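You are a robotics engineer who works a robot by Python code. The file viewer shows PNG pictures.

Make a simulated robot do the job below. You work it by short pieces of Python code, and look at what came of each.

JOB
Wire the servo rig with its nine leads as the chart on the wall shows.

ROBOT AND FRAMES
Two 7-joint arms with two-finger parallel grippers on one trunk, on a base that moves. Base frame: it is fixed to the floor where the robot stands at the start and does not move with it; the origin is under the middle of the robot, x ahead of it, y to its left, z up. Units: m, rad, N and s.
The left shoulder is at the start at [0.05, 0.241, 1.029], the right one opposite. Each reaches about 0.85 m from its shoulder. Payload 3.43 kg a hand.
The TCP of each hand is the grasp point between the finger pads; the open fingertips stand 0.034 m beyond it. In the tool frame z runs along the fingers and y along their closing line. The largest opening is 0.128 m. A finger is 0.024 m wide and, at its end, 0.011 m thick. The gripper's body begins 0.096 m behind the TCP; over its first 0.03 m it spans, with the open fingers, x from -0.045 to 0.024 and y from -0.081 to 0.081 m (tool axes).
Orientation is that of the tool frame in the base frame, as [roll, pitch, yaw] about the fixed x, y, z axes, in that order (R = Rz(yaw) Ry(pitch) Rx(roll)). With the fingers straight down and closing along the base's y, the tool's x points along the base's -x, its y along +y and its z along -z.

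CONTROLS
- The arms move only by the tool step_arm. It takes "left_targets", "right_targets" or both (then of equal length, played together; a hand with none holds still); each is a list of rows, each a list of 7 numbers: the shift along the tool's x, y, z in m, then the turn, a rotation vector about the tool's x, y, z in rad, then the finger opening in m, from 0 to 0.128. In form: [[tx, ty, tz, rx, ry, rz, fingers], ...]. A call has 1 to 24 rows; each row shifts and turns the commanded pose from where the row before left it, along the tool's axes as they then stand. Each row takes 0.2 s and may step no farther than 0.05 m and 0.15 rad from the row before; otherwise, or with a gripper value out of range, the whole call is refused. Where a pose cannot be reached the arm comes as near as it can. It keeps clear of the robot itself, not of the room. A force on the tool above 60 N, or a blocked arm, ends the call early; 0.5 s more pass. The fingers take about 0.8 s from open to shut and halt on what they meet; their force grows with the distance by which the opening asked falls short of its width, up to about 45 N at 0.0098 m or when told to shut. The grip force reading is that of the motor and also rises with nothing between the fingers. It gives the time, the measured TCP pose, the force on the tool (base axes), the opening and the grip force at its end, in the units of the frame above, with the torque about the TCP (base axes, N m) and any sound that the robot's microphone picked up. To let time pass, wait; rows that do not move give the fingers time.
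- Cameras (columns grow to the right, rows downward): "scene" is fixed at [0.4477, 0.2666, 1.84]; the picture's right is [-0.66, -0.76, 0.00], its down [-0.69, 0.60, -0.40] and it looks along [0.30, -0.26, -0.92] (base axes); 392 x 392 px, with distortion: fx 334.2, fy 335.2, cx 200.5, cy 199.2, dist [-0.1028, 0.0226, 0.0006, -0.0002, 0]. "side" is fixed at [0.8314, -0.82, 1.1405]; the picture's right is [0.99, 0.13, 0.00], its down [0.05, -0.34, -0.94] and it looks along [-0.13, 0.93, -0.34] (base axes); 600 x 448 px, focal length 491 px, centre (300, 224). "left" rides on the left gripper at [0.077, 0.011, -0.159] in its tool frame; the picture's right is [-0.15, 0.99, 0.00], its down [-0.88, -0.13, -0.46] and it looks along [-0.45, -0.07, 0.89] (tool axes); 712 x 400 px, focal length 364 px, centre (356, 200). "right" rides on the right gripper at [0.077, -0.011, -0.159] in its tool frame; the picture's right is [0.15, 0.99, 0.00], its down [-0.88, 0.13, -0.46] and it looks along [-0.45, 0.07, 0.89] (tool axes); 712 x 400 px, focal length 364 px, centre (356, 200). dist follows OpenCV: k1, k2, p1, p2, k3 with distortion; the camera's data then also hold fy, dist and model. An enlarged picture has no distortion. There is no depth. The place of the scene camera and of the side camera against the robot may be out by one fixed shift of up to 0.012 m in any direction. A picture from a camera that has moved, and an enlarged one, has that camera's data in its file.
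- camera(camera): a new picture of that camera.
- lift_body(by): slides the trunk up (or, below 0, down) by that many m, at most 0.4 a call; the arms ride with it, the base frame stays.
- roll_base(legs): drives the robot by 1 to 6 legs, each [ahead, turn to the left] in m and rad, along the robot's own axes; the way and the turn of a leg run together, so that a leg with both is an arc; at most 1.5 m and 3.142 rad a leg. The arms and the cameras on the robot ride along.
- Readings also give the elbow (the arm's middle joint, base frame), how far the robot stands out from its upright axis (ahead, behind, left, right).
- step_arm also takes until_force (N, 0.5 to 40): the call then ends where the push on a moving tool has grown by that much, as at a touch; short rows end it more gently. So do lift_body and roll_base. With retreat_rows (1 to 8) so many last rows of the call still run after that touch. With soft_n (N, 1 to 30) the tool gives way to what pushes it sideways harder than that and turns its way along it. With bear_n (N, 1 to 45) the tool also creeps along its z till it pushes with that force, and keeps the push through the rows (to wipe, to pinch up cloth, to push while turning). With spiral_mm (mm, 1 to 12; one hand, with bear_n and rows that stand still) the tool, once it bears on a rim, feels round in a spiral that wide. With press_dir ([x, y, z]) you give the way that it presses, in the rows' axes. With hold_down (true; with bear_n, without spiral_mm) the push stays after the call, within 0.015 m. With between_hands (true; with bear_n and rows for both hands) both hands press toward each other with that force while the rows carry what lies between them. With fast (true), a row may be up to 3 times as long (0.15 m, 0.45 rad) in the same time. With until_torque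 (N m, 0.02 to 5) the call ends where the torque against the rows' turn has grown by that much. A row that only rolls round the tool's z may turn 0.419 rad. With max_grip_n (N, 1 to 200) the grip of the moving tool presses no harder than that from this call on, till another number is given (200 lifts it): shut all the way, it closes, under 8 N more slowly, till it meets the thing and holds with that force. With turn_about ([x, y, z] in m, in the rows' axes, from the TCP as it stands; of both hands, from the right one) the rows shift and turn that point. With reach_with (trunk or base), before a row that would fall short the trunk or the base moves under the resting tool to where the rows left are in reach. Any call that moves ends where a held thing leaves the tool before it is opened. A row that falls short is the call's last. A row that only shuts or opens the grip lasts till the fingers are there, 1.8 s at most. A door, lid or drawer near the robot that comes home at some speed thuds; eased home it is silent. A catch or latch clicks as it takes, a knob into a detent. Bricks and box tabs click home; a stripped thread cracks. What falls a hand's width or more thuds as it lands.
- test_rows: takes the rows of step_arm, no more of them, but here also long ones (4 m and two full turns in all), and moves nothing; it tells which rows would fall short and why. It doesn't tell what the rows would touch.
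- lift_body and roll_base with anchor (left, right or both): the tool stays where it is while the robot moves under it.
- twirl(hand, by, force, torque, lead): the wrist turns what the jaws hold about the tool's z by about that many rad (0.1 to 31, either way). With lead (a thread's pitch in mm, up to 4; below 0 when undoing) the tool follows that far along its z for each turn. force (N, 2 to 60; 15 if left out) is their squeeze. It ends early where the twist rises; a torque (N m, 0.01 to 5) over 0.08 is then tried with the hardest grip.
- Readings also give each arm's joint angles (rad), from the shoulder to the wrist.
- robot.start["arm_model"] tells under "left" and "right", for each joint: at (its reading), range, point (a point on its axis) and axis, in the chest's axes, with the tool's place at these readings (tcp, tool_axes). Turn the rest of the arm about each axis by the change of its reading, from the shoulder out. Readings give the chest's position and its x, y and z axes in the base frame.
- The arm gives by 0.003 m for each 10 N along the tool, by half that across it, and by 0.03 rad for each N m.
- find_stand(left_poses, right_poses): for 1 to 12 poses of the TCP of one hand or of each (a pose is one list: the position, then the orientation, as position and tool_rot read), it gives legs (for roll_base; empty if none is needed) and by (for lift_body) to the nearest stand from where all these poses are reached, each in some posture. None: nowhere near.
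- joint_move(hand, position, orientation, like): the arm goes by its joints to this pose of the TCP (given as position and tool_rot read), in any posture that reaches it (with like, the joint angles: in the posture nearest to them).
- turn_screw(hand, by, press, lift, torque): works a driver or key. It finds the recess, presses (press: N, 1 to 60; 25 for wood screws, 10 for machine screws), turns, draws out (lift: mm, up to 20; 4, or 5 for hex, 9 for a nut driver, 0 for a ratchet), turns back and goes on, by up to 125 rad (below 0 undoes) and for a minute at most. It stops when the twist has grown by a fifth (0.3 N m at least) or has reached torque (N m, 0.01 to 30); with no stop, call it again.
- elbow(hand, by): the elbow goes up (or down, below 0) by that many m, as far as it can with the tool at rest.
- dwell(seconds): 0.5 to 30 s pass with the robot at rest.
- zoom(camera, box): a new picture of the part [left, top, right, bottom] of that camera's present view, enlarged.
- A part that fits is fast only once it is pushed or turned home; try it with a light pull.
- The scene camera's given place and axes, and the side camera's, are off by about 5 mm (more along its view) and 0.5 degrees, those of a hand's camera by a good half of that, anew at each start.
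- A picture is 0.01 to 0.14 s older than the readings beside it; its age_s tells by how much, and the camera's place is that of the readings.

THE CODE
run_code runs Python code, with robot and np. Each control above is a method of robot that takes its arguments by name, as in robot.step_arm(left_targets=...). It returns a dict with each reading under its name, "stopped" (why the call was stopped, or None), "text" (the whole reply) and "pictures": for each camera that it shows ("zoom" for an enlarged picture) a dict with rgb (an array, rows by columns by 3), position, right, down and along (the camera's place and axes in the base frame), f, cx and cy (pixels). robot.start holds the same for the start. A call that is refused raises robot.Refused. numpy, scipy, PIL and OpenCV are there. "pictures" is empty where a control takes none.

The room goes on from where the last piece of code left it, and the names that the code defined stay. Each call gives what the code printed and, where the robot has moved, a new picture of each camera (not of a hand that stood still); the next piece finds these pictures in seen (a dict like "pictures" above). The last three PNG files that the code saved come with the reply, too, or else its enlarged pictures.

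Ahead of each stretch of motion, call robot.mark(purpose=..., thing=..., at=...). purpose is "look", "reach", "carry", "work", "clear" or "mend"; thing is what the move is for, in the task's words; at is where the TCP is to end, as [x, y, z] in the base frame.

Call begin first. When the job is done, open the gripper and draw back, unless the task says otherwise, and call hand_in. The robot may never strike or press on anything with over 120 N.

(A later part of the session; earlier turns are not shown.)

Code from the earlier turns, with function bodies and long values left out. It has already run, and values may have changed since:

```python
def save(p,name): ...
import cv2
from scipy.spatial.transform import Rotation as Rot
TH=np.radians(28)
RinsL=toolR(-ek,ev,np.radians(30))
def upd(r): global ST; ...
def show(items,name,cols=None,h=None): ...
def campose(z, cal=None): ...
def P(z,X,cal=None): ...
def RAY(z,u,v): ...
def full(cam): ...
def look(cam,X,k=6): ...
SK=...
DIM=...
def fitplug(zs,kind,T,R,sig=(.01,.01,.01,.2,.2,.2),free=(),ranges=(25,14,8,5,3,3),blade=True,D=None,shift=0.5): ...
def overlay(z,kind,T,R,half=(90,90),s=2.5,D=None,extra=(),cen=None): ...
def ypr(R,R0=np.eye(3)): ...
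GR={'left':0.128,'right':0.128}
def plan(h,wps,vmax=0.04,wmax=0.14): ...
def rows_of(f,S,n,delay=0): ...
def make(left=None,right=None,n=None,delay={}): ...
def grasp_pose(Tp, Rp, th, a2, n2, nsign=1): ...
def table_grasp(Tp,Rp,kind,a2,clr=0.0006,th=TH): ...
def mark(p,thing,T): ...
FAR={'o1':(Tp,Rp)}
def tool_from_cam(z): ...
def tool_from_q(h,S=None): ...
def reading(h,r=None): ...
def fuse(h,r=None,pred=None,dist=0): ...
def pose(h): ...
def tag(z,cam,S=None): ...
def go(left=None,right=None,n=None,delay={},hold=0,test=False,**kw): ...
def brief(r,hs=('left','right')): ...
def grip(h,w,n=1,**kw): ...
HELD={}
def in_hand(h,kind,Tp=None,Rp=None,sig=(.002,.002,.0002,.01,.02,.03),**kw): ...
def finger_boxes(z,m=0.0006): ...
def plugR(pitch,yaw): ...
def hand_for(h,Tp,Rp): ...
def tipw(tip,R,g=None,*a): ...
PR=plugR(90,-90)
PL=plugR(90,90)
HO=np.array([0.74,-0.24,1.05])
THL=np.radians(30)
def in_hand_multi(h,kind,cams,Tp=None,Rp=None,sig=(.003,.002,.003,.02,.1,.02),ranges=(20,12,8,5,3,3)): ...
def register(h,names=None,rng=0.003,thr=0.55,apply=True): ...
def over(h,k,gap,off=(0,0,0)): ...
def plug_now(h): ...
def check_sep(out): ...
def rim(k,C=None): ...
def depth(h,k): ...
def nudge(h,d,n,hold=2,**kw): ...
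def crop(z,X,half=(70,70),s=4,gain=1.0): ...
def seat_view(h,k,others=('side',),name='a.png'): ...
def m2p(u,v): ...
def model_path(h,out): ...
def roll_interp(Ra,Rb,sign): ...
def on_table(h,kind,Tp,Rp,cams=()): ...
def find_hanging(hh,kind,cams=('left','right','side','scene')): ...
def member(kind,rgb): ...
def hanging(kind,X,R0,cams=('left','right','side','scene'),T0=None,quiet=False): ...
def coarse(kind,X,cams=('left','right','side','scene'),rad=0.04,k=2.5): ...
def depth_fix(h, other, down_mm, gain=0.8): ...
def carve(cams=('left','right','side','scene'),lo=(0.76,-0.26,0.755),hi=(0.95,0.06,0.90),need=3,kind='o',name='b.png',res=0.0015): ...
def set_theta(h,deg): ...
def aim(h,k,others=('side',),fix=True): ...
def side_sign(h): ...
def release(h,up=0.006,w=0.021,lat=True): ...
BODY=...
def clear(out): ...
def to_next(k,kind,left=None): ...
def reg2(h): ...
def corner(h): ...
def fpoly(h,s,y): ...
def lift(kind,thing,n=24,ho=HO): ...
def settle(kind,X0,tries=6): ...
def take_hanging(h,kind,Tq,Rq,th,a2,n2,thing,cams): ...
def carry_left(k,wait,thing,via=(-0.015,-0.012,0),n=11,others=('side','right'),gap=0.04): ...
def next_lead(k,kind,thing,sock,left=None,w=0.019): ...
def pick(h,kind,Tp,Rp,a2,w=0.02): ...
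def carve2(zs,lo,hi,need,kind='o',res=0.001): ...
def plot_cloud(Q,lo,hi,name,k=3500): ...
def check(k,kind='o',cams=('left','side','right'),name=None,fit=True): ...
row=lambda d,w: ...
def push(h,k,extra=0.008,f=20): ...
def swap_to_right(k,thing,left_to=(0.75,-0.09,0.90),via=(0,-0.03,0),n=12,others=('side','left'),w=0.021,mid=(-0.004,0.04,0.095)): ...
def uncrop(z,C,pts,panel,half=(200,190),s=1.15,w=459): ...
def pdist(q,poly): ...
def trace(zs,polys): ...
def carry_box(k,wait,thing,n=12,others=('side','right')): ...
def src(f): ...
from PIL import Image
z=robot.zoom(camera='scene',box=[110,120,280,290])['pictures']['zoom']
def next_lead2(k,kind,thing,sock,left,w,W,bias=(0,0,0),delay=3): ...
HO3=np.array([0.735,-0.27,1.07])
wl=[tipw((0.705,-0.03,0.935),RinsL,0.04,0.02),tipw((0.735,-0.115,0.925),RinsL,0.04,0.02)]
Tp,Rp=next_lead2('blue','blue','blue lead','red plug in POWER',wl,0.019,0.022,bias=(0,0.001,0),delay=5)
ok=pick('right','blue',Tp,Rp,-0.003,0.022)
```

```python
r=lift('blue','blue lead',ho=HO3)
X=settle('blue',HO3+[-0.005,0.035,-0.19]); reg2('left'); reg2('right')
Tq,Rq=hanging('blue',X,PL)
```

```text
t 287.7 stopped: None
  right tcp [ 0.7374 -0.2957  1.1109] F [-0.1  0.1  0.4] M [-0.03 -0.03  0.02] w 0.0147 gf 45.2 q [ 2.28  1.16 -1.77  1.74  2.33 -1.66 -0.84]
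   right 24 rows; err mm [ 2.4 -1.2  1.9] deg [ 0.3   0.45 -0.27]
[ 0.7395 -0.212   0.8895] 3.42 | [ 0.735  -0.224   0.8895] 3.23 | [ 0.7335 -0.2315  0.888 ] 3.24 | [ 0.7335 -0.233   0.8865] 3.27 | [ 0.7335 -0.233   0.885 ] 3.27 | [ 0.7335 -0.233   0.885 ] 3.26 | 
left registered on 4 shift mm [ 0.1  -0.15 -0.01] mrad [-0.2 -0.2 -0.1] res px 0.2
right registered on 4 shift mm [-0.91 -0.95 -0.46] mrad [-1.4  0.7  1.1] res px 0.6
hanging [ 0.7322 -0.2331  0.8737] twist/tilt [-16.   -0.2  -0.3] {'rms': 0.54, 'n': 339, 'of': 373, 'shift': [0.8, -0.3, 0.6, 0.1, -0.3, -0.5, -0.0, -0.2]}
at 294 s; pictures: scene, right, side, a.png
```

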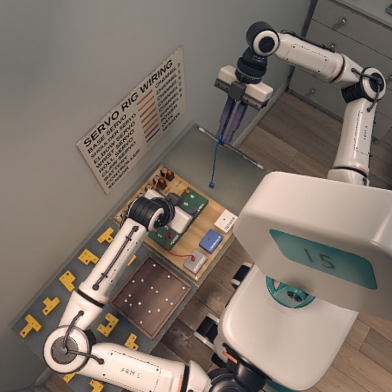

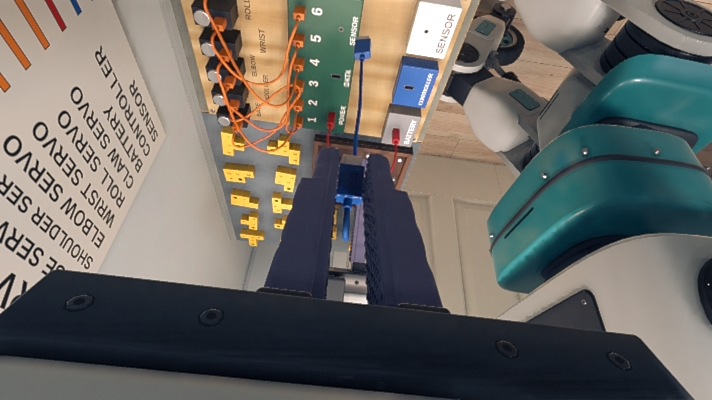

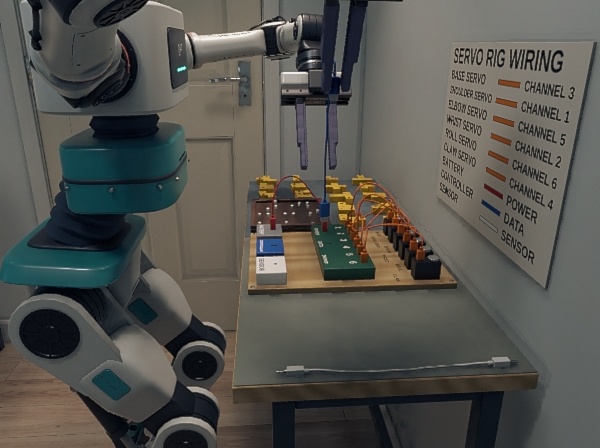

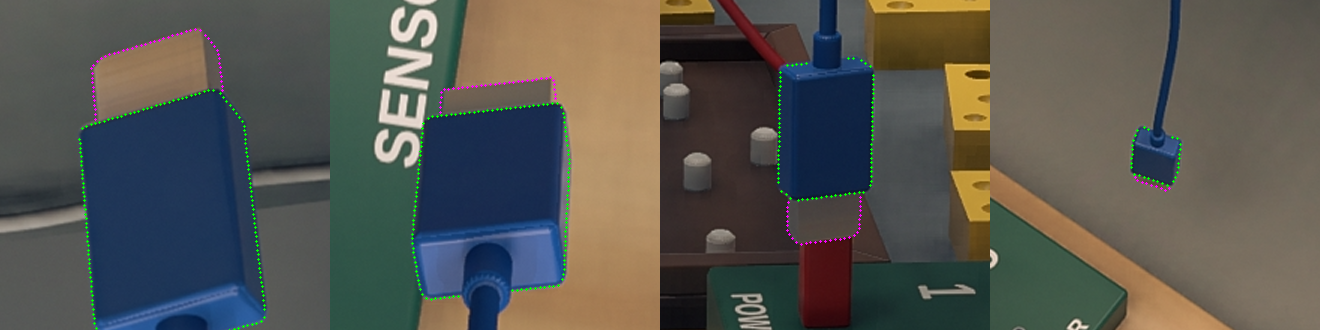

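```python
Tq2,Rq2=take_hanging('left','blue',Tq,Rq,THL,-0.004,0.008,'blue lead',['left','right','side'])
```

```text
t 296.0 stopped: None
  left tcp [ 0.7273 -0.2188  0.9126] F [ 0.8 -0.2  1. ] M [ 0.02 -0.01  0.04] w 0.0318 gf 0.1 q [ 1.7   0.02 -1.66  1.69  1.47 -0.99  0.44]
   left 6 rows; err mm [-1.   0.5 -0.9] deg [ 0.16 -0.07 -0.07]
left registered on 0 shift mm [0. 0. 0.] mrad [0. 0. 0.] res px None
before closing, plug off by [ 0.4  1.  -2.3] [-0.2  0.4  0.2] {'rms': 0.61, 'n': 404, 'of': 431, 'shift': [1.2, 0.2, 1.6, -0.5, -0.3, -0.5]}
t 297.1 stopped: None
  left tcp [ 0.7272 -0.2188  0.9125] F [ 0.3  0.  -0.2] M [-0.01 -0.02  0.01] w 0.0148 gf 30.8 q [ 1.7   0.02 -1.66  1.69  1.47 -0.99  0.44]
left in hand [ 4.27  0.04 43.04] theta 29.6 moved [ 0.37 -0.04 -0.21] [-0.2 -0.2  0.2] {'rms': 0.48, 'n': 224, 'of': 236, 'shift': [0.9, -0.0, 1.2, 0.1, -0.6, -0.6]} {'rms': 0.54, 'n': 103, 'of': 114, 'shift': [0.0, 0.0]}
left finger corner a2,n2 mm -4.03 11.19 end face over the horn 5.85
at 297 s; pictures: scene, left, side, a.png
```

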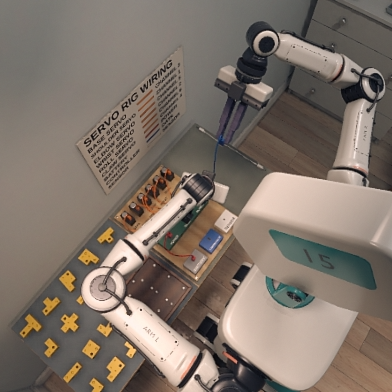

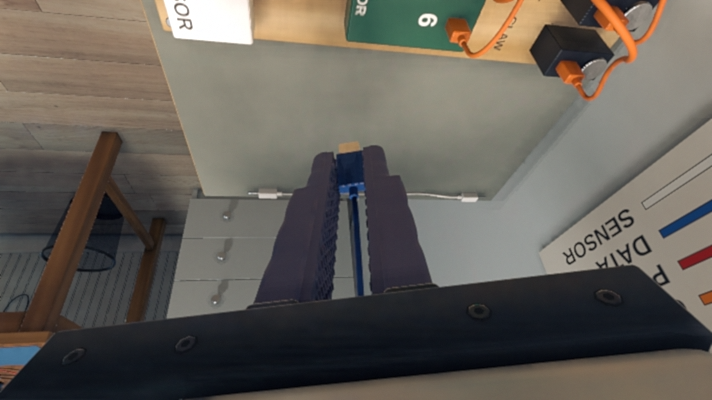

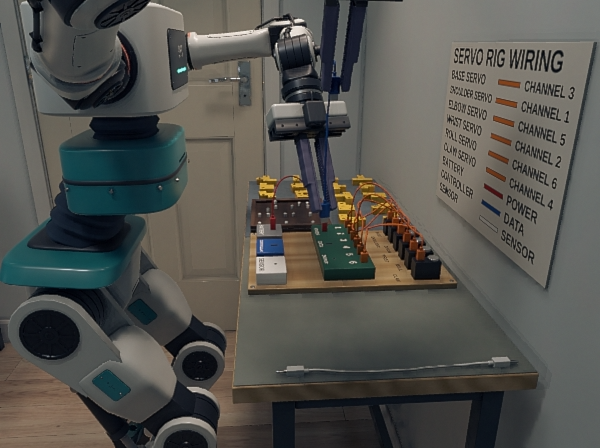

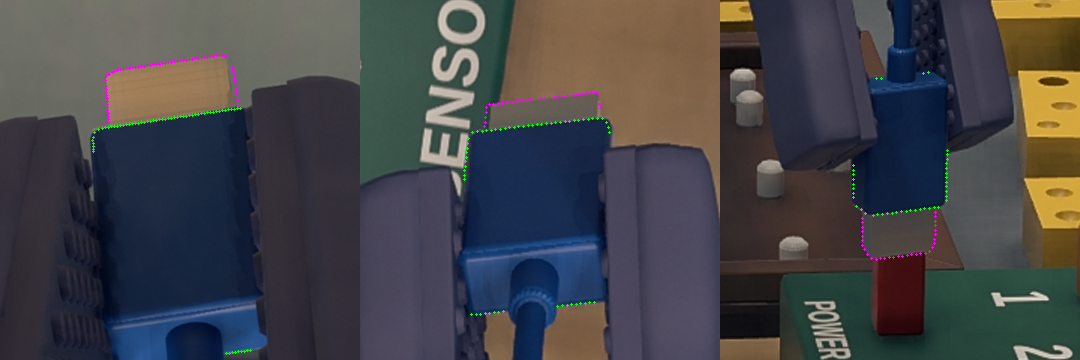

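```python
z=full('side'); o,d=RAY(z,297,177); t=(-0.035-o[1])/d[1]; print('red apex',o+d*t)
r=carry_box('ctrl',[0.745,-0.176,0.865],'blue plug to CONTROLLER')
```

```text
red apex [ 0.702  -0.035   0.8886]
plug distance [0.202 0.19  0.172 0.158 0.147 0.139 0.134 0.129 0.127 0.126 0.128 0.131 0.133] 
v gap [0.036 0.041 0.049 0.055 0.061 0.065 0.067 0.067 0.067 0.066 0.065 0.062 0.06 ]
t 299.9 stopped: None
  left tcp [ 0.6522 -0.0984  0.8304] F [ 0.8  0.1 -0.3] M [-0.03  0.03 -0.02] w 0.0148 gf 31.6 q [ 1.54  0.4  -1.81  2.13  1.3  -0.87  0.22]
  right tcp [ 0.7467 -0.2003  0.9037] F [-0.1  0.4 -0.1] M [ 0.02 -0.   -0.04] w 0.0147 gf 45.3 q [ 1.9   1.07 -1.97  2.04  1.99 -1.03 -0.74]
   left 12 rows; err mm [-0.7 -0.4  0.1] deg [0.07 0.21 0.07]
   right 12 rows; err mm [ 1.9  0.5 -0.5] deg [ 0.03 -0.32 -0.11]
left registered on 2 shift mm [-0.23 -0.32  0.22] mrad [-0.1 -0.  -0.1] res px 0.1
plug moved in hand [-0.04  0.57 -0.01] [-0.  0.  0.] {'rms': 0.63, 'n': 46, 'of': 92, 'shift': [-0.0, 0.0]} | socket seen off [0.2 0.6 0. ] 0.36
  side differs (right,down) mm [ 0.16 -0.31] along own ray -0.36 n 46 of 47 rms 0.41 socket 0.41
right registered on 3 shift mm [-1.47 -0.75 -0.82] mrad [-0.6  0.6  0.1] res px 0.5
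  right differs (right,down) mm [0.72 0.6 ] along own ray -0.38 n 42 of 97 rms 0.88 socket 0.38
depth fixed by -0.3
tip - socket mm [-1.23  0.01  5.27] plug turn [-0.1 -0.1  0.2]
at 300 s; pictures: scene, right, left, side, a.png
```

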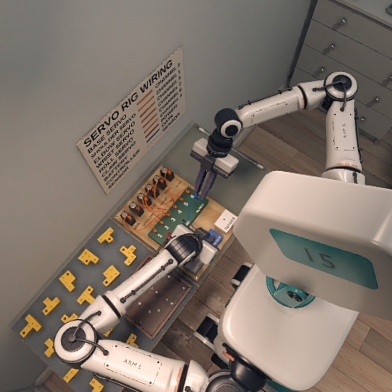

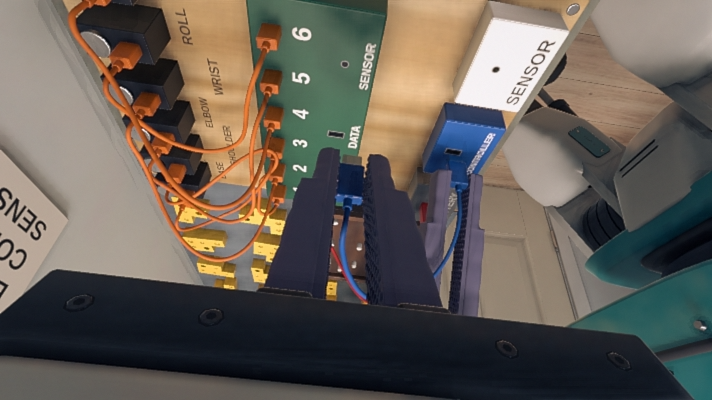

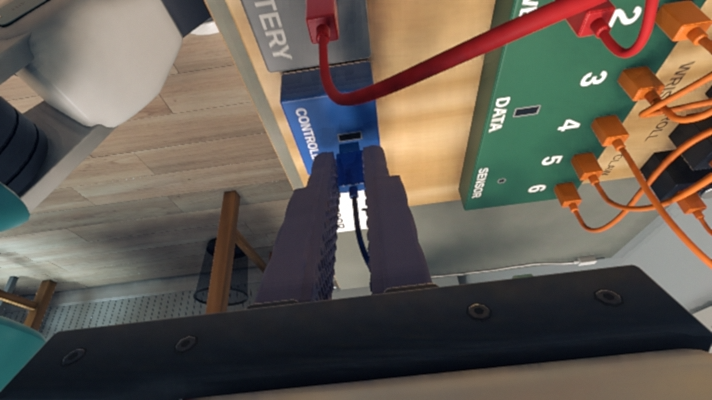

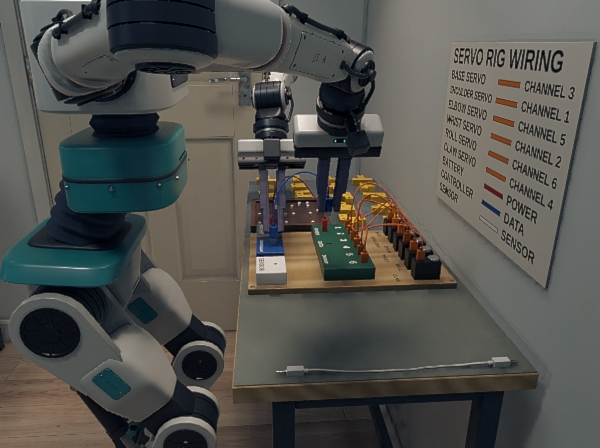

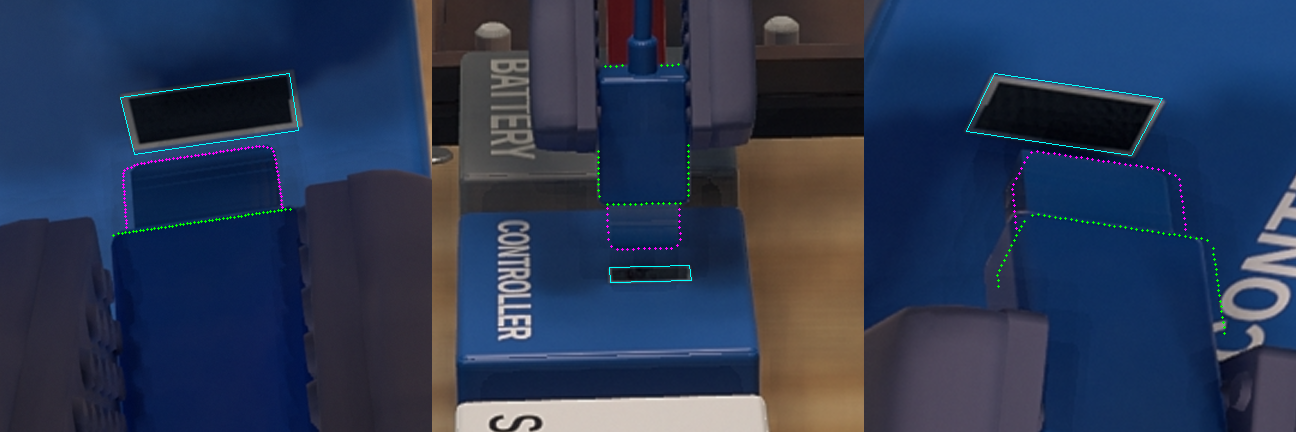

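```python
p=HELD['left'][0].copy(); print(p*1000); p[1]=0.00004; HELD['left']=(p,*HELD['left'][1:])
T2,R2=plug_now('left'); mid=(T2+SK['ctrl'])/2+[0,0,0.002]; ims=[]
for c in ('left','side','right'):
    z=look(c,mid); o,Rc=campose(z); hp=0.015*z['f']/((mid-o)@Rc[:,2])
    z2=dict(z,rgb=np.clip(255*(z['rgb']/255.)**(1/1.8)*1.2,0,255).astype(np.uint8))
    ims.append(overlay(z2,'blue',T2,R2,half=(hp,hp),s=230/hp,extra=[rim('ctrl')],cen=mid))
show(ims,'a.png'); print((T2+R2[:,0]*DIM['blue']['bl']-SK['ctrl'])*1000)
```

```text
[ 4.3454 -0.5166 42.7207]
[-0.6692  0.0049  5.2735]
at 300 s; pictures: a.png
```

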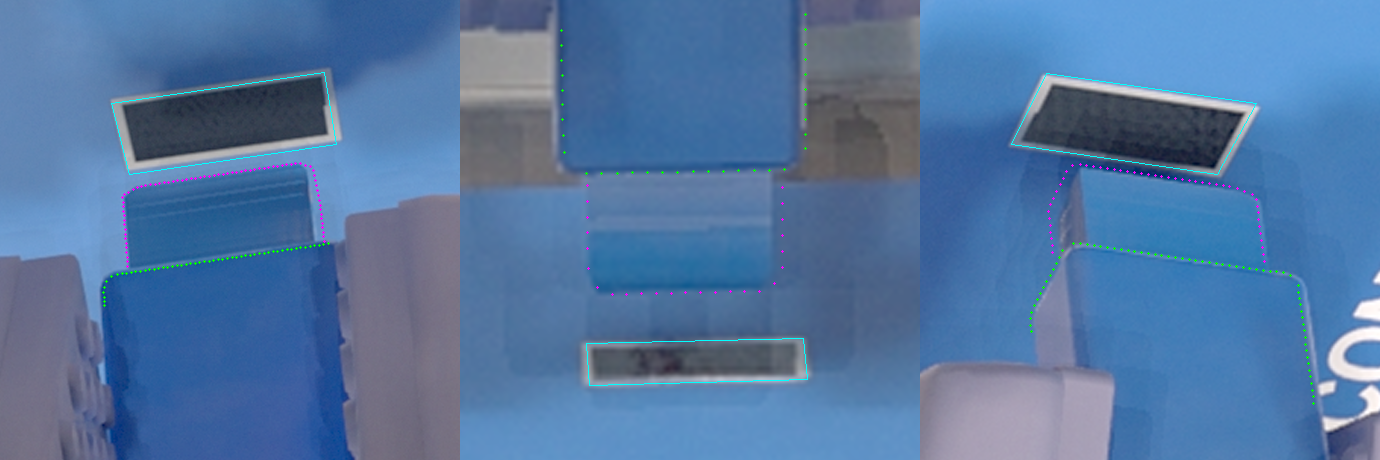

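```python
def big(c,X,half=0.011,out=440,gam=1.6):
    z=look(c,X); o,Rc=campose(z); hp=half*z['f']/((X-o)@Rc[:,2]); uv=P(z,X)
    M=np.array([[out/2/hp,0,out/2-uv[0]*out/2/hp],[0,out/2/hp,out/2-uv[1]*out/2/hp]])
    im=cv2.warpAffine(z['rgb'],M,(out,out),flags=cv2.INTER_CUBIC)
    return (255*(im/255.)**(1/gam)).astype(np.uint8)
Tl,Rl=plug_now('left'); Tr,Rr=plug_now('right')
a=np.hstack([big('left',SK['ctrl']),big('right',SK['ctrl']),big('side',SK['ctrl'])]); b=np.hstack([big('left',SK['data']),big('right',SK['data']),big('side',SK['data'])])
Image.fromarray(np.vstack([a,b])).save('a.png')
a=np.hstack([big(c,Tl+Rl[:,0]*0.004) for c in('left','right','side')]); b=np.hstack([big(c,Tr+Rr[:,0]*0.004) for c in('scene','right','side')])
Image.fromarray(np.vstack([a,b])).save('b.png')
```

```text
at 300 s; pictures: a.png, b.png
```

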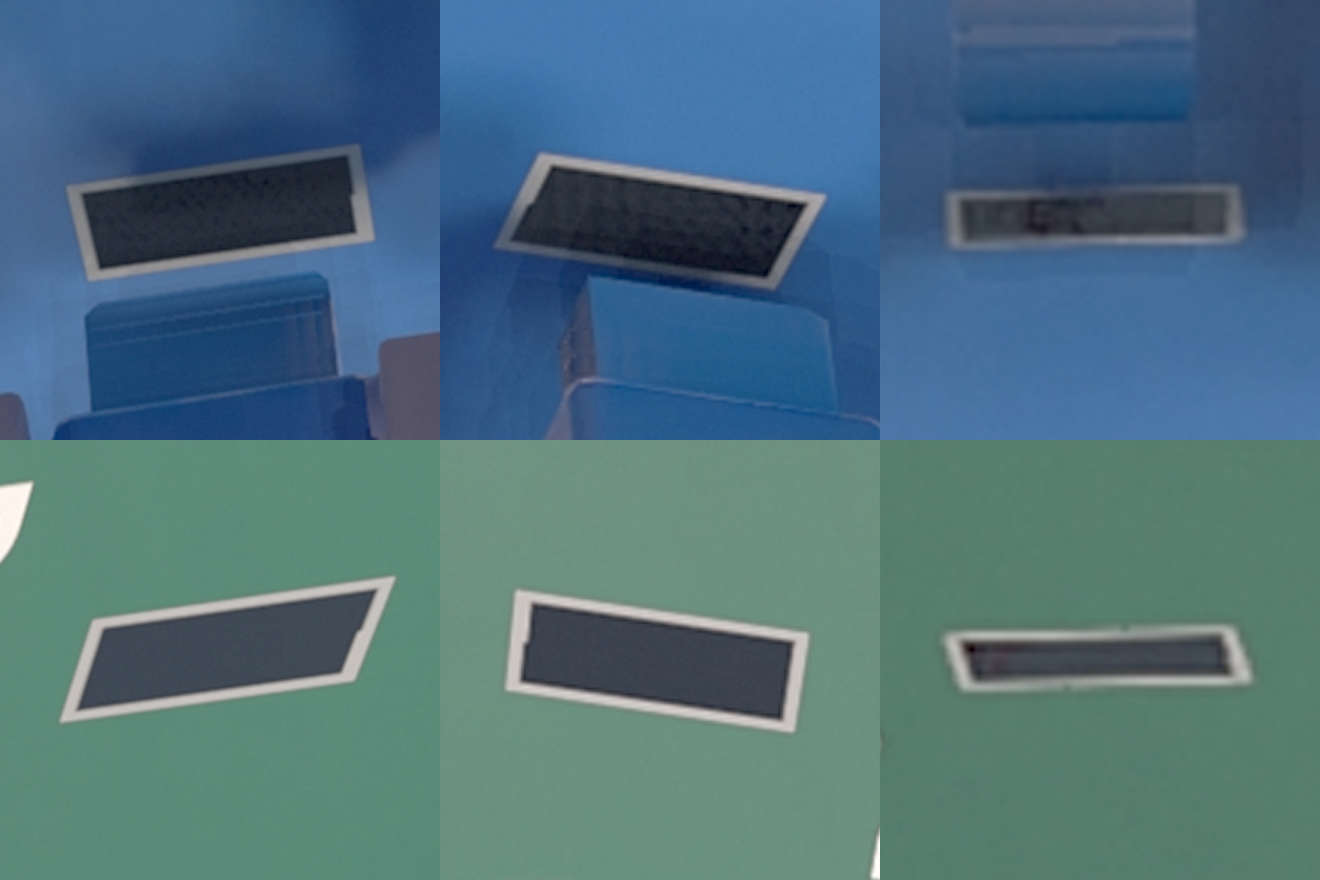

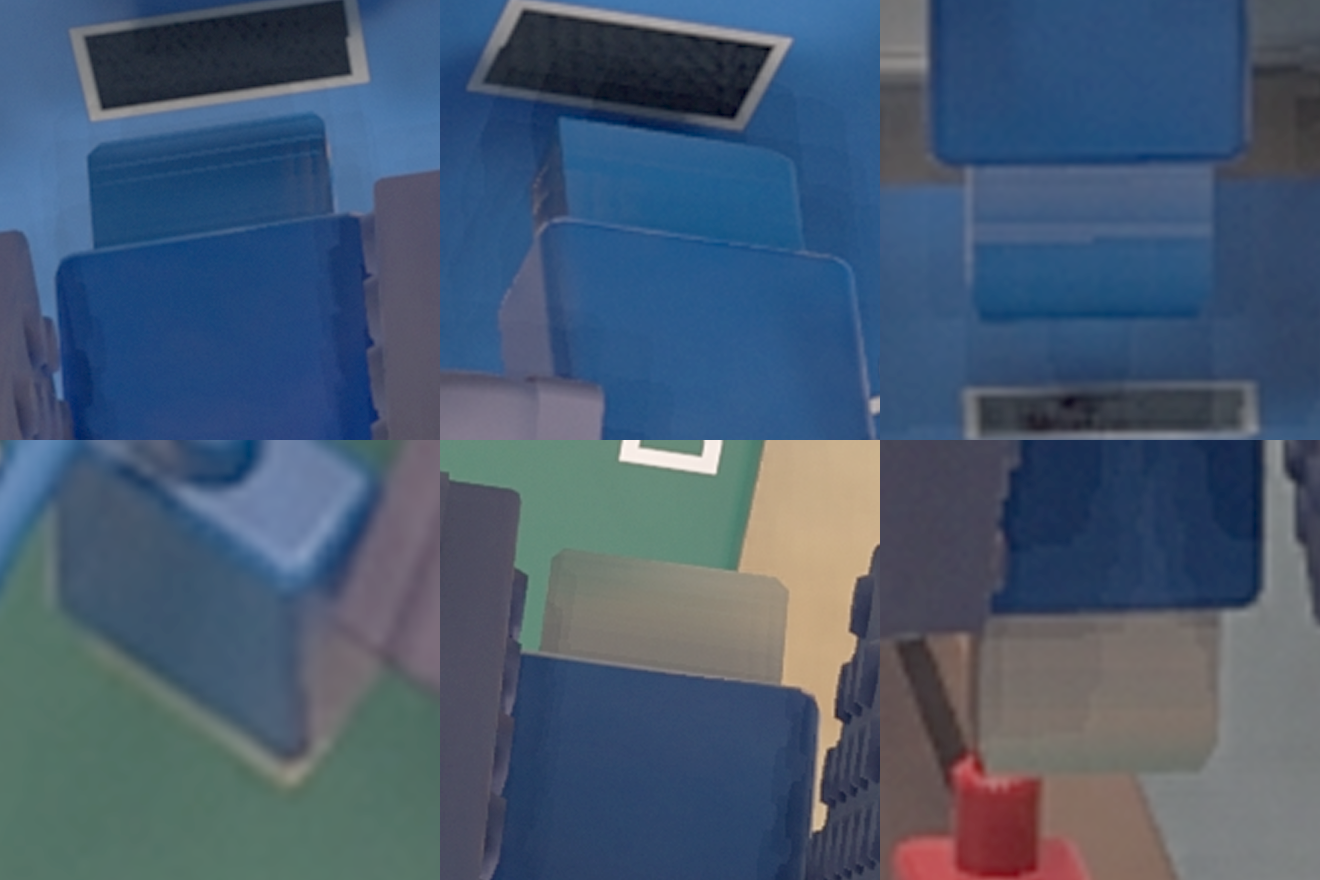

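```python
p=HELD['left'][0].copy(); p[1]=-0.00025; HELD['left']=(p,*HELD['left'][1:]); DIM['blue']['bw']=0.012
mark('work','plug into CONTROLLER',over('left','ctrl',-0.009)[0]); r=push('left','ctrl'); seat_view('left','ctrl',('side','right'))
```

```text
t 302.6 stopped: None
  left tcp [ 0.6535 -0.0971  0.8144] F [ 0.8  2.7 15.4] M [-0.19  0.03 -0.01] w 0.0148 gf 31.2 q [ 1.5   0.41 -1.83  2.13  1.24 -0.84  0.22]
   ['heard: snap']
   left 13 rows; err mm [1.4 0.1 6.6] deg [-0.92 -0.23 -0.05]
left registered on 2 shift mm [-0.61 -1.22  0.79] mrad [-0.  -0.2 -0.6] res px 0.6
front face - socket mm [ 0.01 -0.57 -0.29]
  left body front - socket mm [ 0.2  -0.   -0.27] 18 0.15
  side body front - socket mm [-0.09 -0.01 -3.32] 7 0.3
  right body front - socket mm [-0.    0.01  1.63] 5 0.2
at 303 s; pictures: scene, left, side, a.png
```

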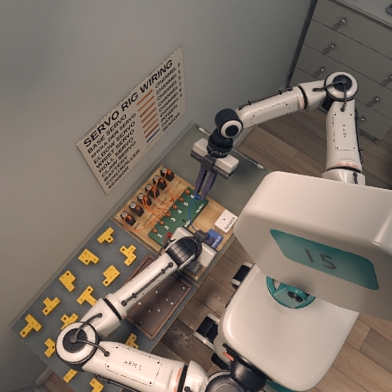

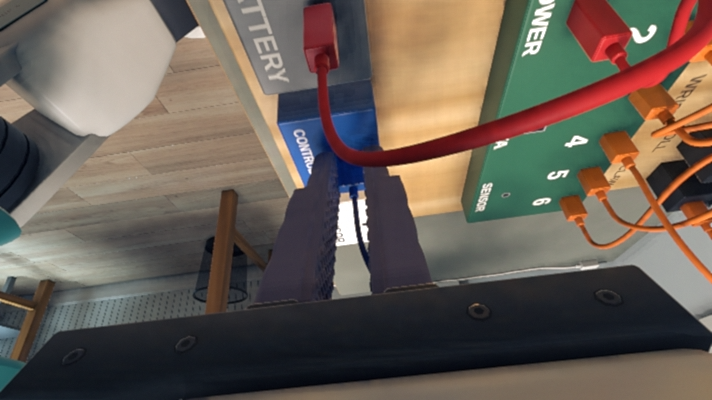

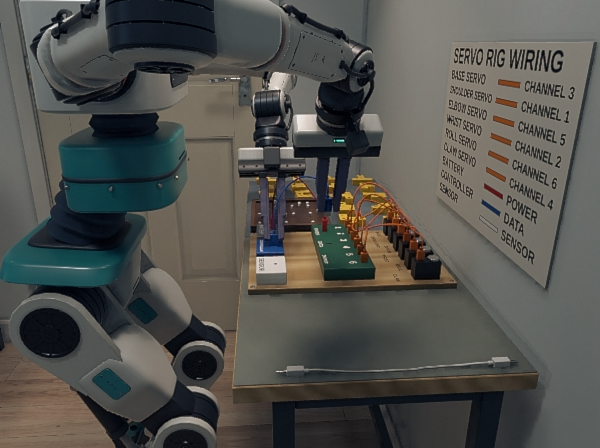

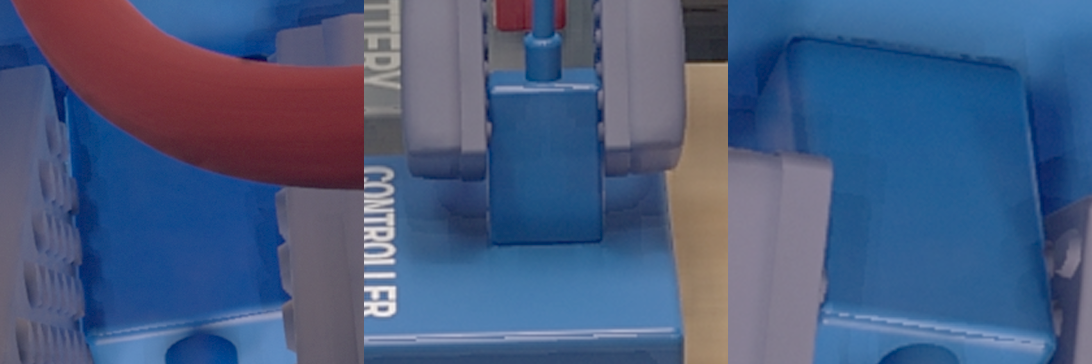

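```python
r=swap_to_right('data','blue plug to DATA',left_to=(0.69,-0.055,0.925),via=(-0.004,-0.025,0),n=11,w=0.0236,mid=(0.0,0.038,0.085))
```

```text
t 303.6 stopped: None
  left tcp [ 0.6541 -0.0985  0.8126] F [ 0.8 -0.1 -0.9] M [ 0.05 -0.02 -0.02] w 0.0239 gf 0.1 q [ 1.5   0.4  -1.83  2.12  1.25 -0.85  0.22]
t 306.4 stopped: None
  left tcp [ 0.6886 -0.0387  0.9552] F [0.1 0.4 0. ] M [-0.01  0.02  0.  ] w 0.0401 gf 0.1 q [ 1.77  0.65 -1.6   2.14  1.8  -1.03 -0.1 ]
  right tcp [ 0.7586 -0.1399  0.8306] F [ 0.3 -0.1  0.5] M [ 0.03 -0.01 -0.01] w 0.0147 gf 44.7 q [ 1.75  0.83 -2.03  1.96  1.86 -0.81 -0.62]
   left 11 rows; err mm [-1.8 -1.   0.9] deg [-0.31  0.24 -0.28]
   right 11 rows; err mm [0.7 1.4 1.3] deg [-0.13 -0.09  0.04]
right registered on 3 shift mm [-0.11  0.31 -0.14] mrad [-0.2 -0.   0.2] res px 0.6
plug moved in hand [ 0.33 -0.03 -0.04] [-0.   0.  -0.1] {'rms': 0.62, 'n': 77, 'of': 93, 'shift': [0.0, 0.0]} | socket seen off [0.  0.2 0. ] 0.52
  side differs (right,down) mm [0.03 0.14] along own ray 0.3 n 28 of 32 rms 0.41 socket 0.55
left registered on 1 shift mm [-0.09 -0.24  0.28] mrad [-0.3  0.1 -0. ] res px 0.3
  left differs (right,down) mm [-0.09 -0.85] along own ray 0.82 n 91 of 123 rms 0.62 socket 0.34
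depth fixed by 0.48
tip - socket mm [0.3  1.38 4.85] plug turn [-0.1 -0.1  0. ]
at 306 s; pictures: scene, right, left, side, a.png
```

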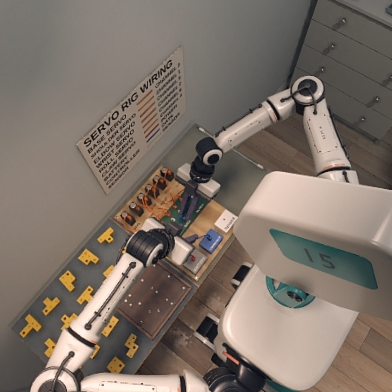

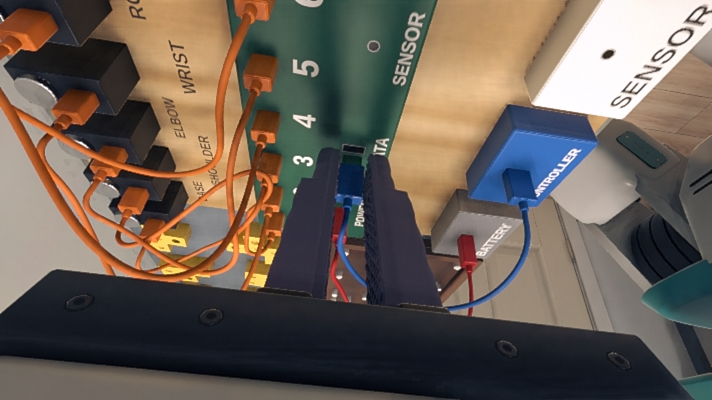

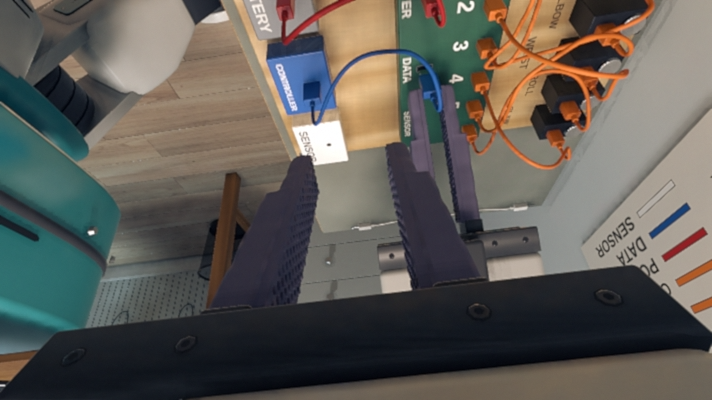

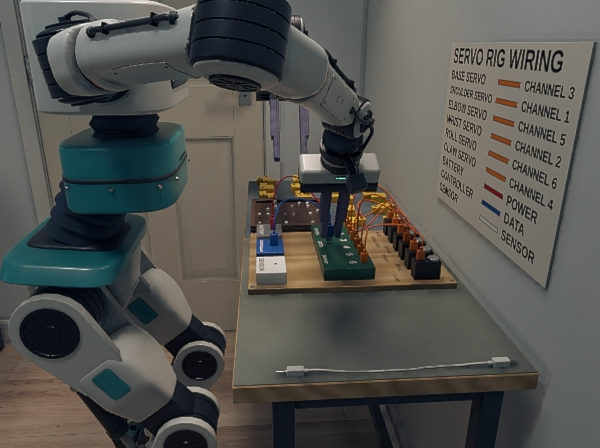

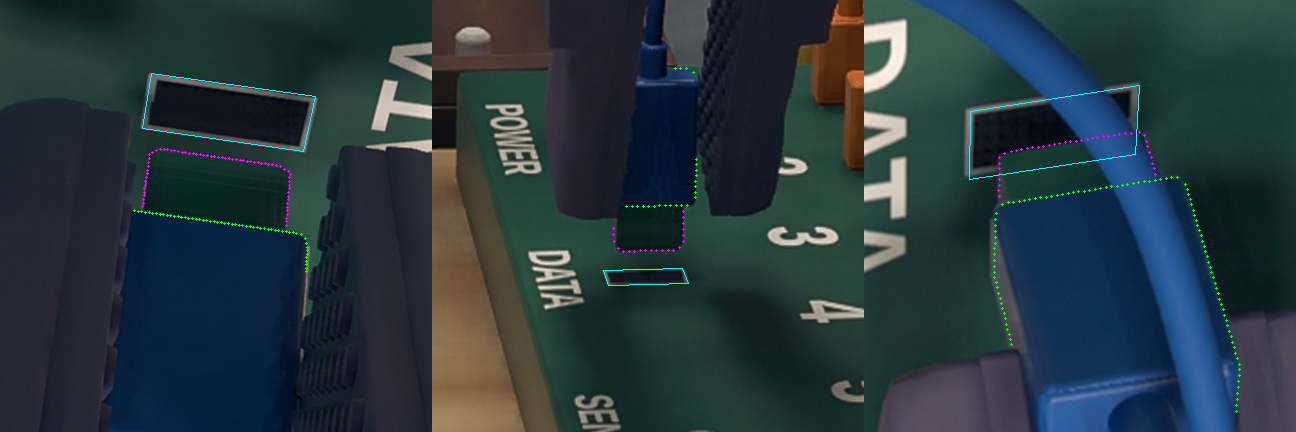

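```python
mark('work','plug into DATA',over('right','data',-0.009)[0]); r=push('right','data'); seat_view('right','data',('side','left'))
```

```text
t 309.1 stopped: None
  right tcp [ 0.7593 -0.1412  0.8155] F [-3.4 -1.8 18. ] M [0.33 0.11 0.09] w 0.0147 gf 44.9 q [ 1.71  0.84 -2.03  1.95  1.84 -0.78 -0.65]
   ['heard: snap']
   right 13 rows; err mm [2.1 1.  7.3] deg [ 0.91 -0.17  0.17]
right registered on 2 shift mm [-0.97 -0.47  0.1 ] mrad [-0.1  0.2 -0. ] res px 0.1
front face - socket mm [ 0.2  -0.   -0.17]
  right body front - socket mm [ 0.18 -0.01 -0.26] 63 0.46
  side body front - socket mm [ 0.29 -0.01 -0.41] 16 0.18
  left body front - socket mm [ 0.87  0.08 -0.46] 67 0.48
at 309 s; pictures: scene, right, side, a.png
```

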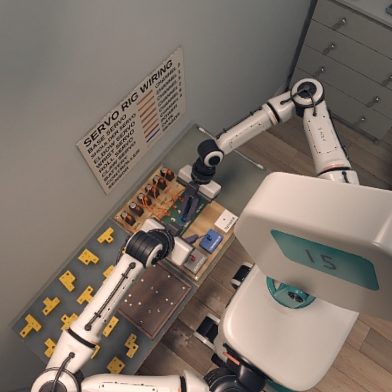

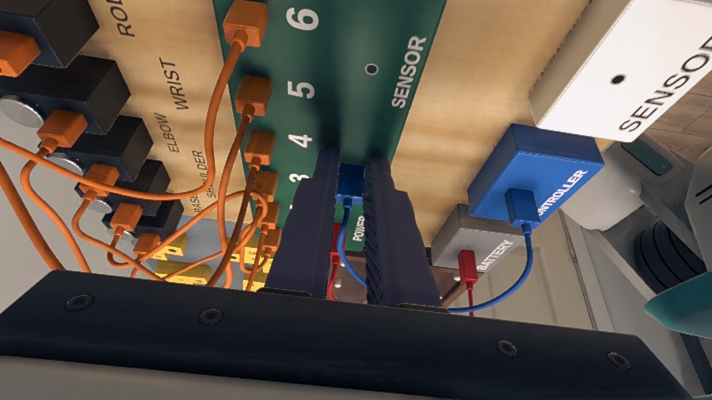

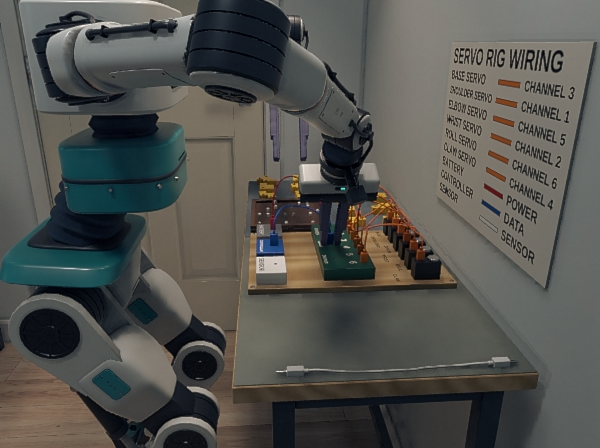

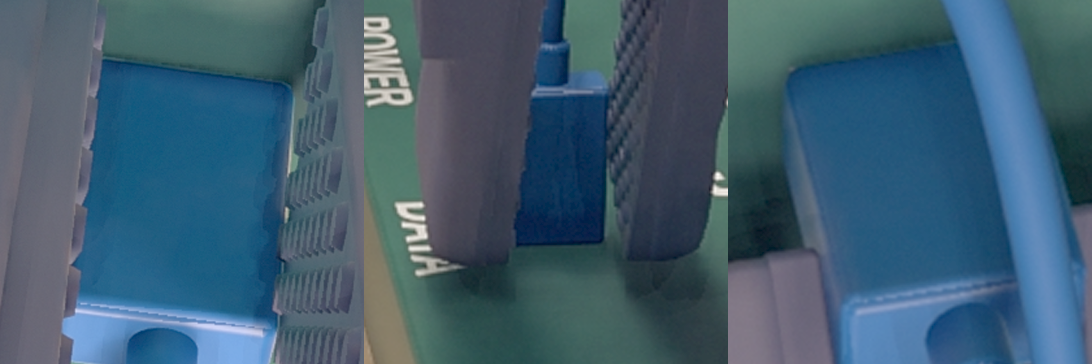

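```python
wl=[tipw((0.73,-0.125,0.925),RinsL,0.04,0.015)]
Tp,Rp=next_lead2('white','white','white lead','blue plug in DATA',wl,0.0236,0.019,delay=8)
```

```text
t 310.0 stopped: None
  right tcp [ 0.7585 -0.142   0.8143] F [ 0.3 -0.2  0.2] M [0.01 0.02 0.01] w 0.0238 gf 0.0 q [ 1.71  0.83 -2.04  1.95  1.83 -0.78 -0.64]
left 20 rows: body max u 0.802 wrist max u 0.73 body min z 1.024 tip z [0.926 0.926 0.926 0.926 0.926 0.926 0.926 0.925 0.925 0.925 0.925]
right 20 rows: body max u 0.837 wrist max u 0.759 body min z 0.789 tip z [0.784 0.795 0.836 0.86  0.861 0.863 0.865 0.857 0.832 0.802 0.768]
t 314.5 stopped: None
  left tcp [ 0.7321 -0.1068  0.9533] F [-0.4  0.7  0.2] M [-0.03  0.02  0.01] w 0.0401 gf 0.0 q [ 1.75  0.39 -1.61  1.87  1.79 -1.03 -0.12]
  right tcp [ 0.905  -0.4616  0.784 ] F [-0.3  0.1 -0.2] M [-0.01 -0.01  0.03] w 0.0188 gf 0.1 q [ 1.36  1.31 -2.05  1.78 -0.38 -0.5  -1.12]
   left 20 rows; err mm [ 3.5  1.9 -2. ] deg [ 0.12 -0.05  0.3 ]
   right 20 rows; err mm [-1.   0.2  0.2] deg [-0.23  0.23  0.11]
right registered on 0 shift mm [0. 0. 0.] mrad [0. 0. 0.] res px None
on table [ 0.9495 -0.4618  0.7454] moved [-0.13  0.12 -0.15] [ 0.1 -0.   0.9] {'rms': 0.31, 'n': 227, 'of': 231, 'shift': [-1.2, 2.0, 3.9, -0.4]}
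at 314 s; pictures: scene, right, left, side, b.png
```

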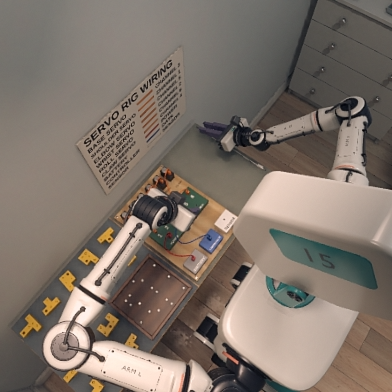

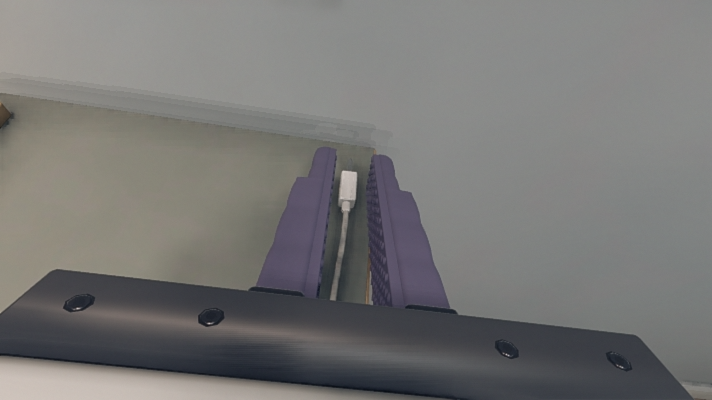

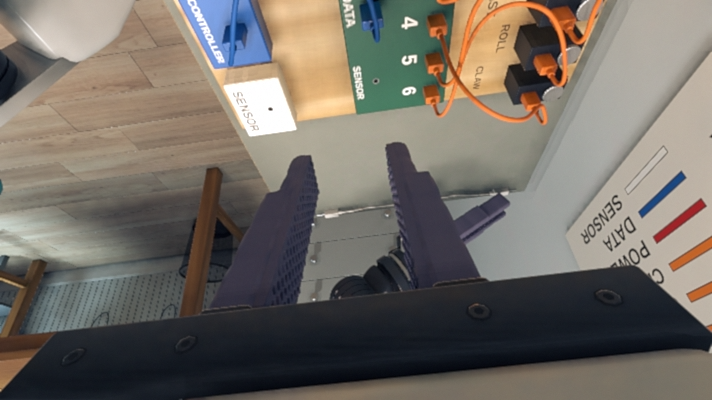

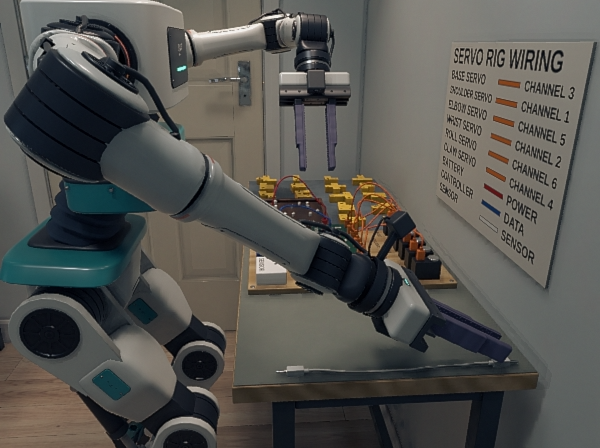

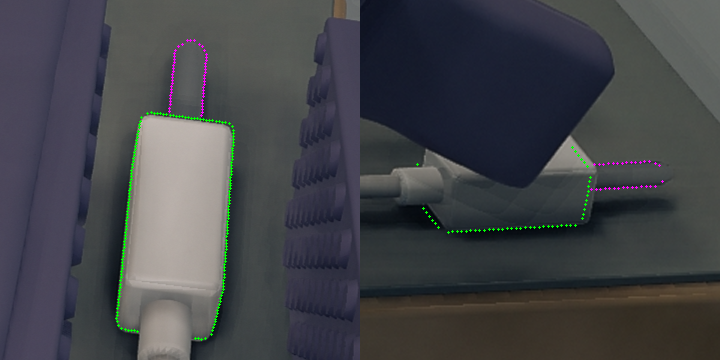

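```python
ok=pick('right','white',Tp,Rp,-0.003,0.019); print(ok)
```

```text
t 315.6 stopped: None
  right tcp [ 0.9112 -0.4618  0.768 ] F [-0.4 -0.   0. ] M [-0.03 -0.   -0.01] w 0.0188 gf 0.0 q [ 1.3   1.27 -2.02  1.72 -0.47 -0.49 -1.02]
   right 3 rows; err mm [0.7 0.9 0.7] deg [ 0.06  0.08 -0.13]
t 316.9 stopped: None
  right tcp [ 0.9112 -0.4616  0.7676] F [-0.4 -0.   0.7] M [ 0.01  0.01 -0.06] w 0.0088 gf 32.2 q [ 1.29  1.27 -2.01  1.72 -0.48 -0.48 -1.01]
right registered on 0 shift mm [0. 0. 0.] mrad [0. 0. 0.] res px None
right in hand [-1.21 -0.03 44.89] moved [0.76 0.59 0.03] [ 0.  -0.  -0.2] {'rms': 0.33, 'n': 64, 'of': 67, 'shift': [0.0, -0.0]}
right finger corner a2,n2 mm -3.4 16.78 end face over the horn 8.08
True
at 317 s; pictures: scene, right, side, c.png
```

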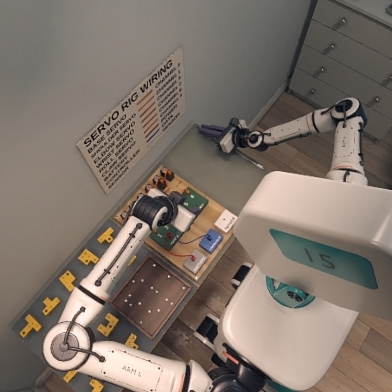

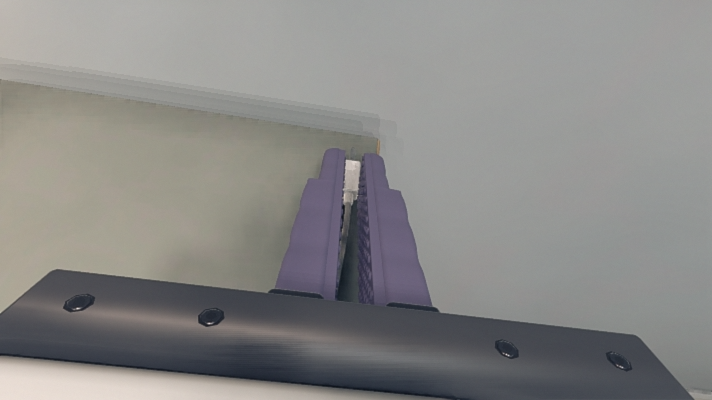

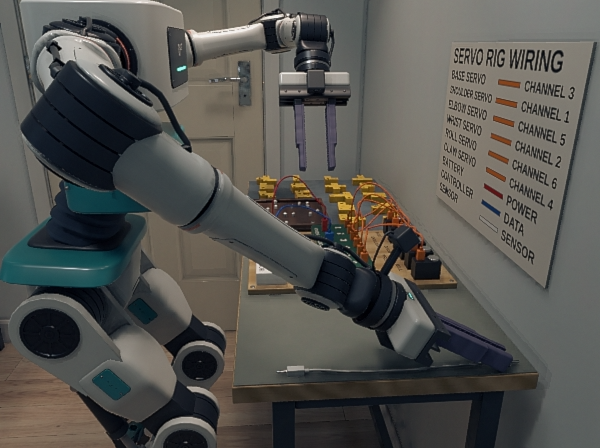

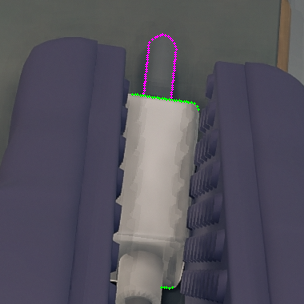

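```python
Tp,Rp=plug_now('right'); v=Tp[1]; yaw=np.degrees(np.arctan2(Rp[1,0],Rp[0,0])); ho=HO3
wr=[hand_for('right',Tp+[-0.01,0.003,0.04],plugR(3,yaw)),hand_for('right',[Tp[0]-0.11,v+0.02,0.90],plugR(42,-15)),hand_for('right',[0.745,0.6*v+0.4*ho[1],1.0],plugR(73,-52)),hand_for('right',ho,PR)]
mark('carry','white lead',wr[-1][0]); r=go(right=wr,n=24)
upd(robot.dwell(seconds=3.0)); reg2('left'); reg2('right')
X=np.array([0.733,-0.233,0.885])
Image.fromarray(np.hstack([big(c,X,0.035,330,1.0) for c in('left','right','side','scene')])).save('b.png')
```

```text
t 322.2 stopped: None
  right tcp [ 0.7344 -0.2921  1.107 ] F [ 0.1  0.7 -0.5] M [ 0.02 -0.    0.02] w 0.0088 gf 32.5 q [ 2.34  1.17 -1.85  1.77  2.34 -1.62 -0.86]
   right 24 rows; err mm [-0.6  0.1 -2.2] deg [ 0.02 -0.04  0.31]
left registered on 2 shift mm [-0.1  -0.04  0.35] mrad [-0.1  0.1 -0.1] res px 0.6
right registered on 2 shift mm [-0.88 -0.66 -0.21] mrad [-0.9  0.9  0.5] res px 0.6
at 326 s; pictures: scene, right, side, b.png
```

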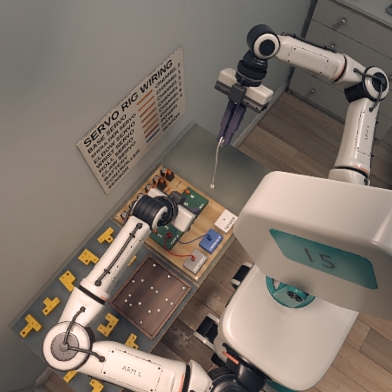

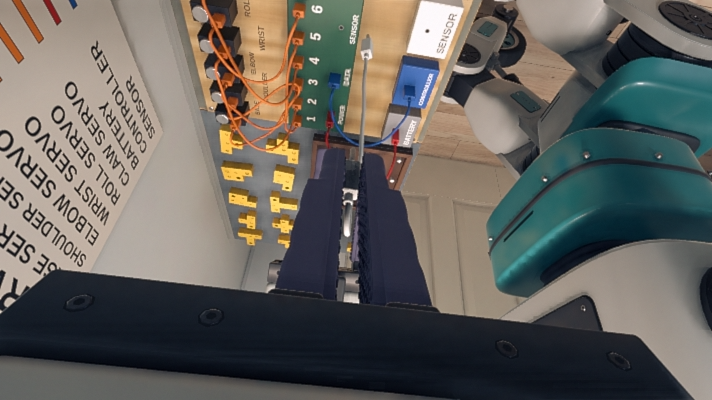

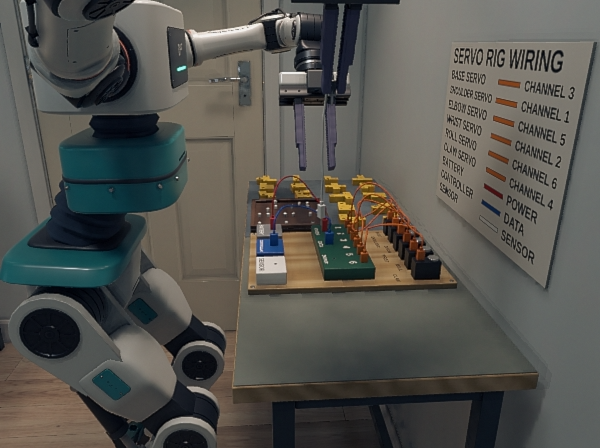

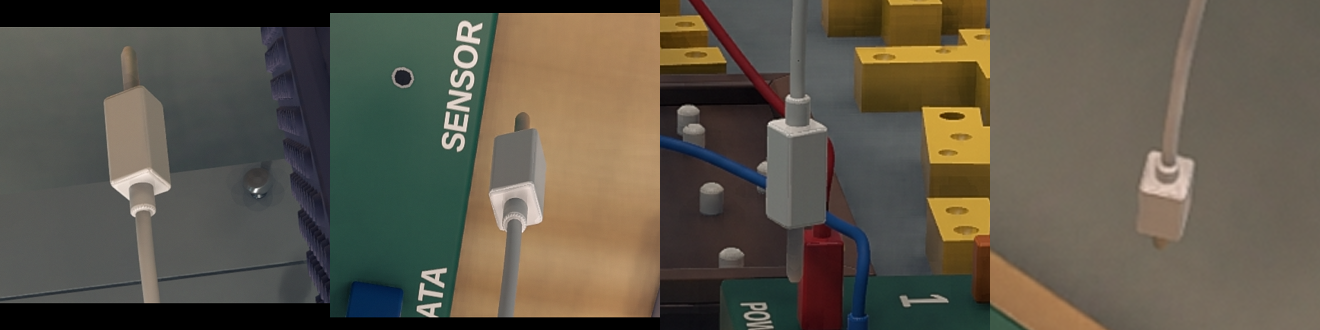

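```python
X=np.array([0.727,-0.234,0.8835]); R0=Rot.from_euler('z',-22,degrees=True).as_matrix()@PL
Tq,Rq=hanging('white',X,R0)
upd(robot.dwell(seconds=0.7))
Tq,Rq=hanging('white',X,Rq,T0=Tq)
```

```text
hanging [ 0.7274 -0.23    0.8706] twist/tilt [30.8  1.6 -0.3] {'rms': 1.03, 'n': 240, 'of': 294, 'shift': [-1.0, 0.1, -1.4, -0.1, 0.1, -0.4, 0.6, 0.1]}
hanging [ 0.7269 -0.2319  0.8701] twist/tilt [31.1  2.1 -0.4] {'rms': 1.01, 'n': 228, 'of': 295, 'shift': [-0.9, 0.3, -1.3, -0.0, 0.1, -0.0, 0.3, 0.3]}
at 327 s; pictures: scene, side, a.png
```

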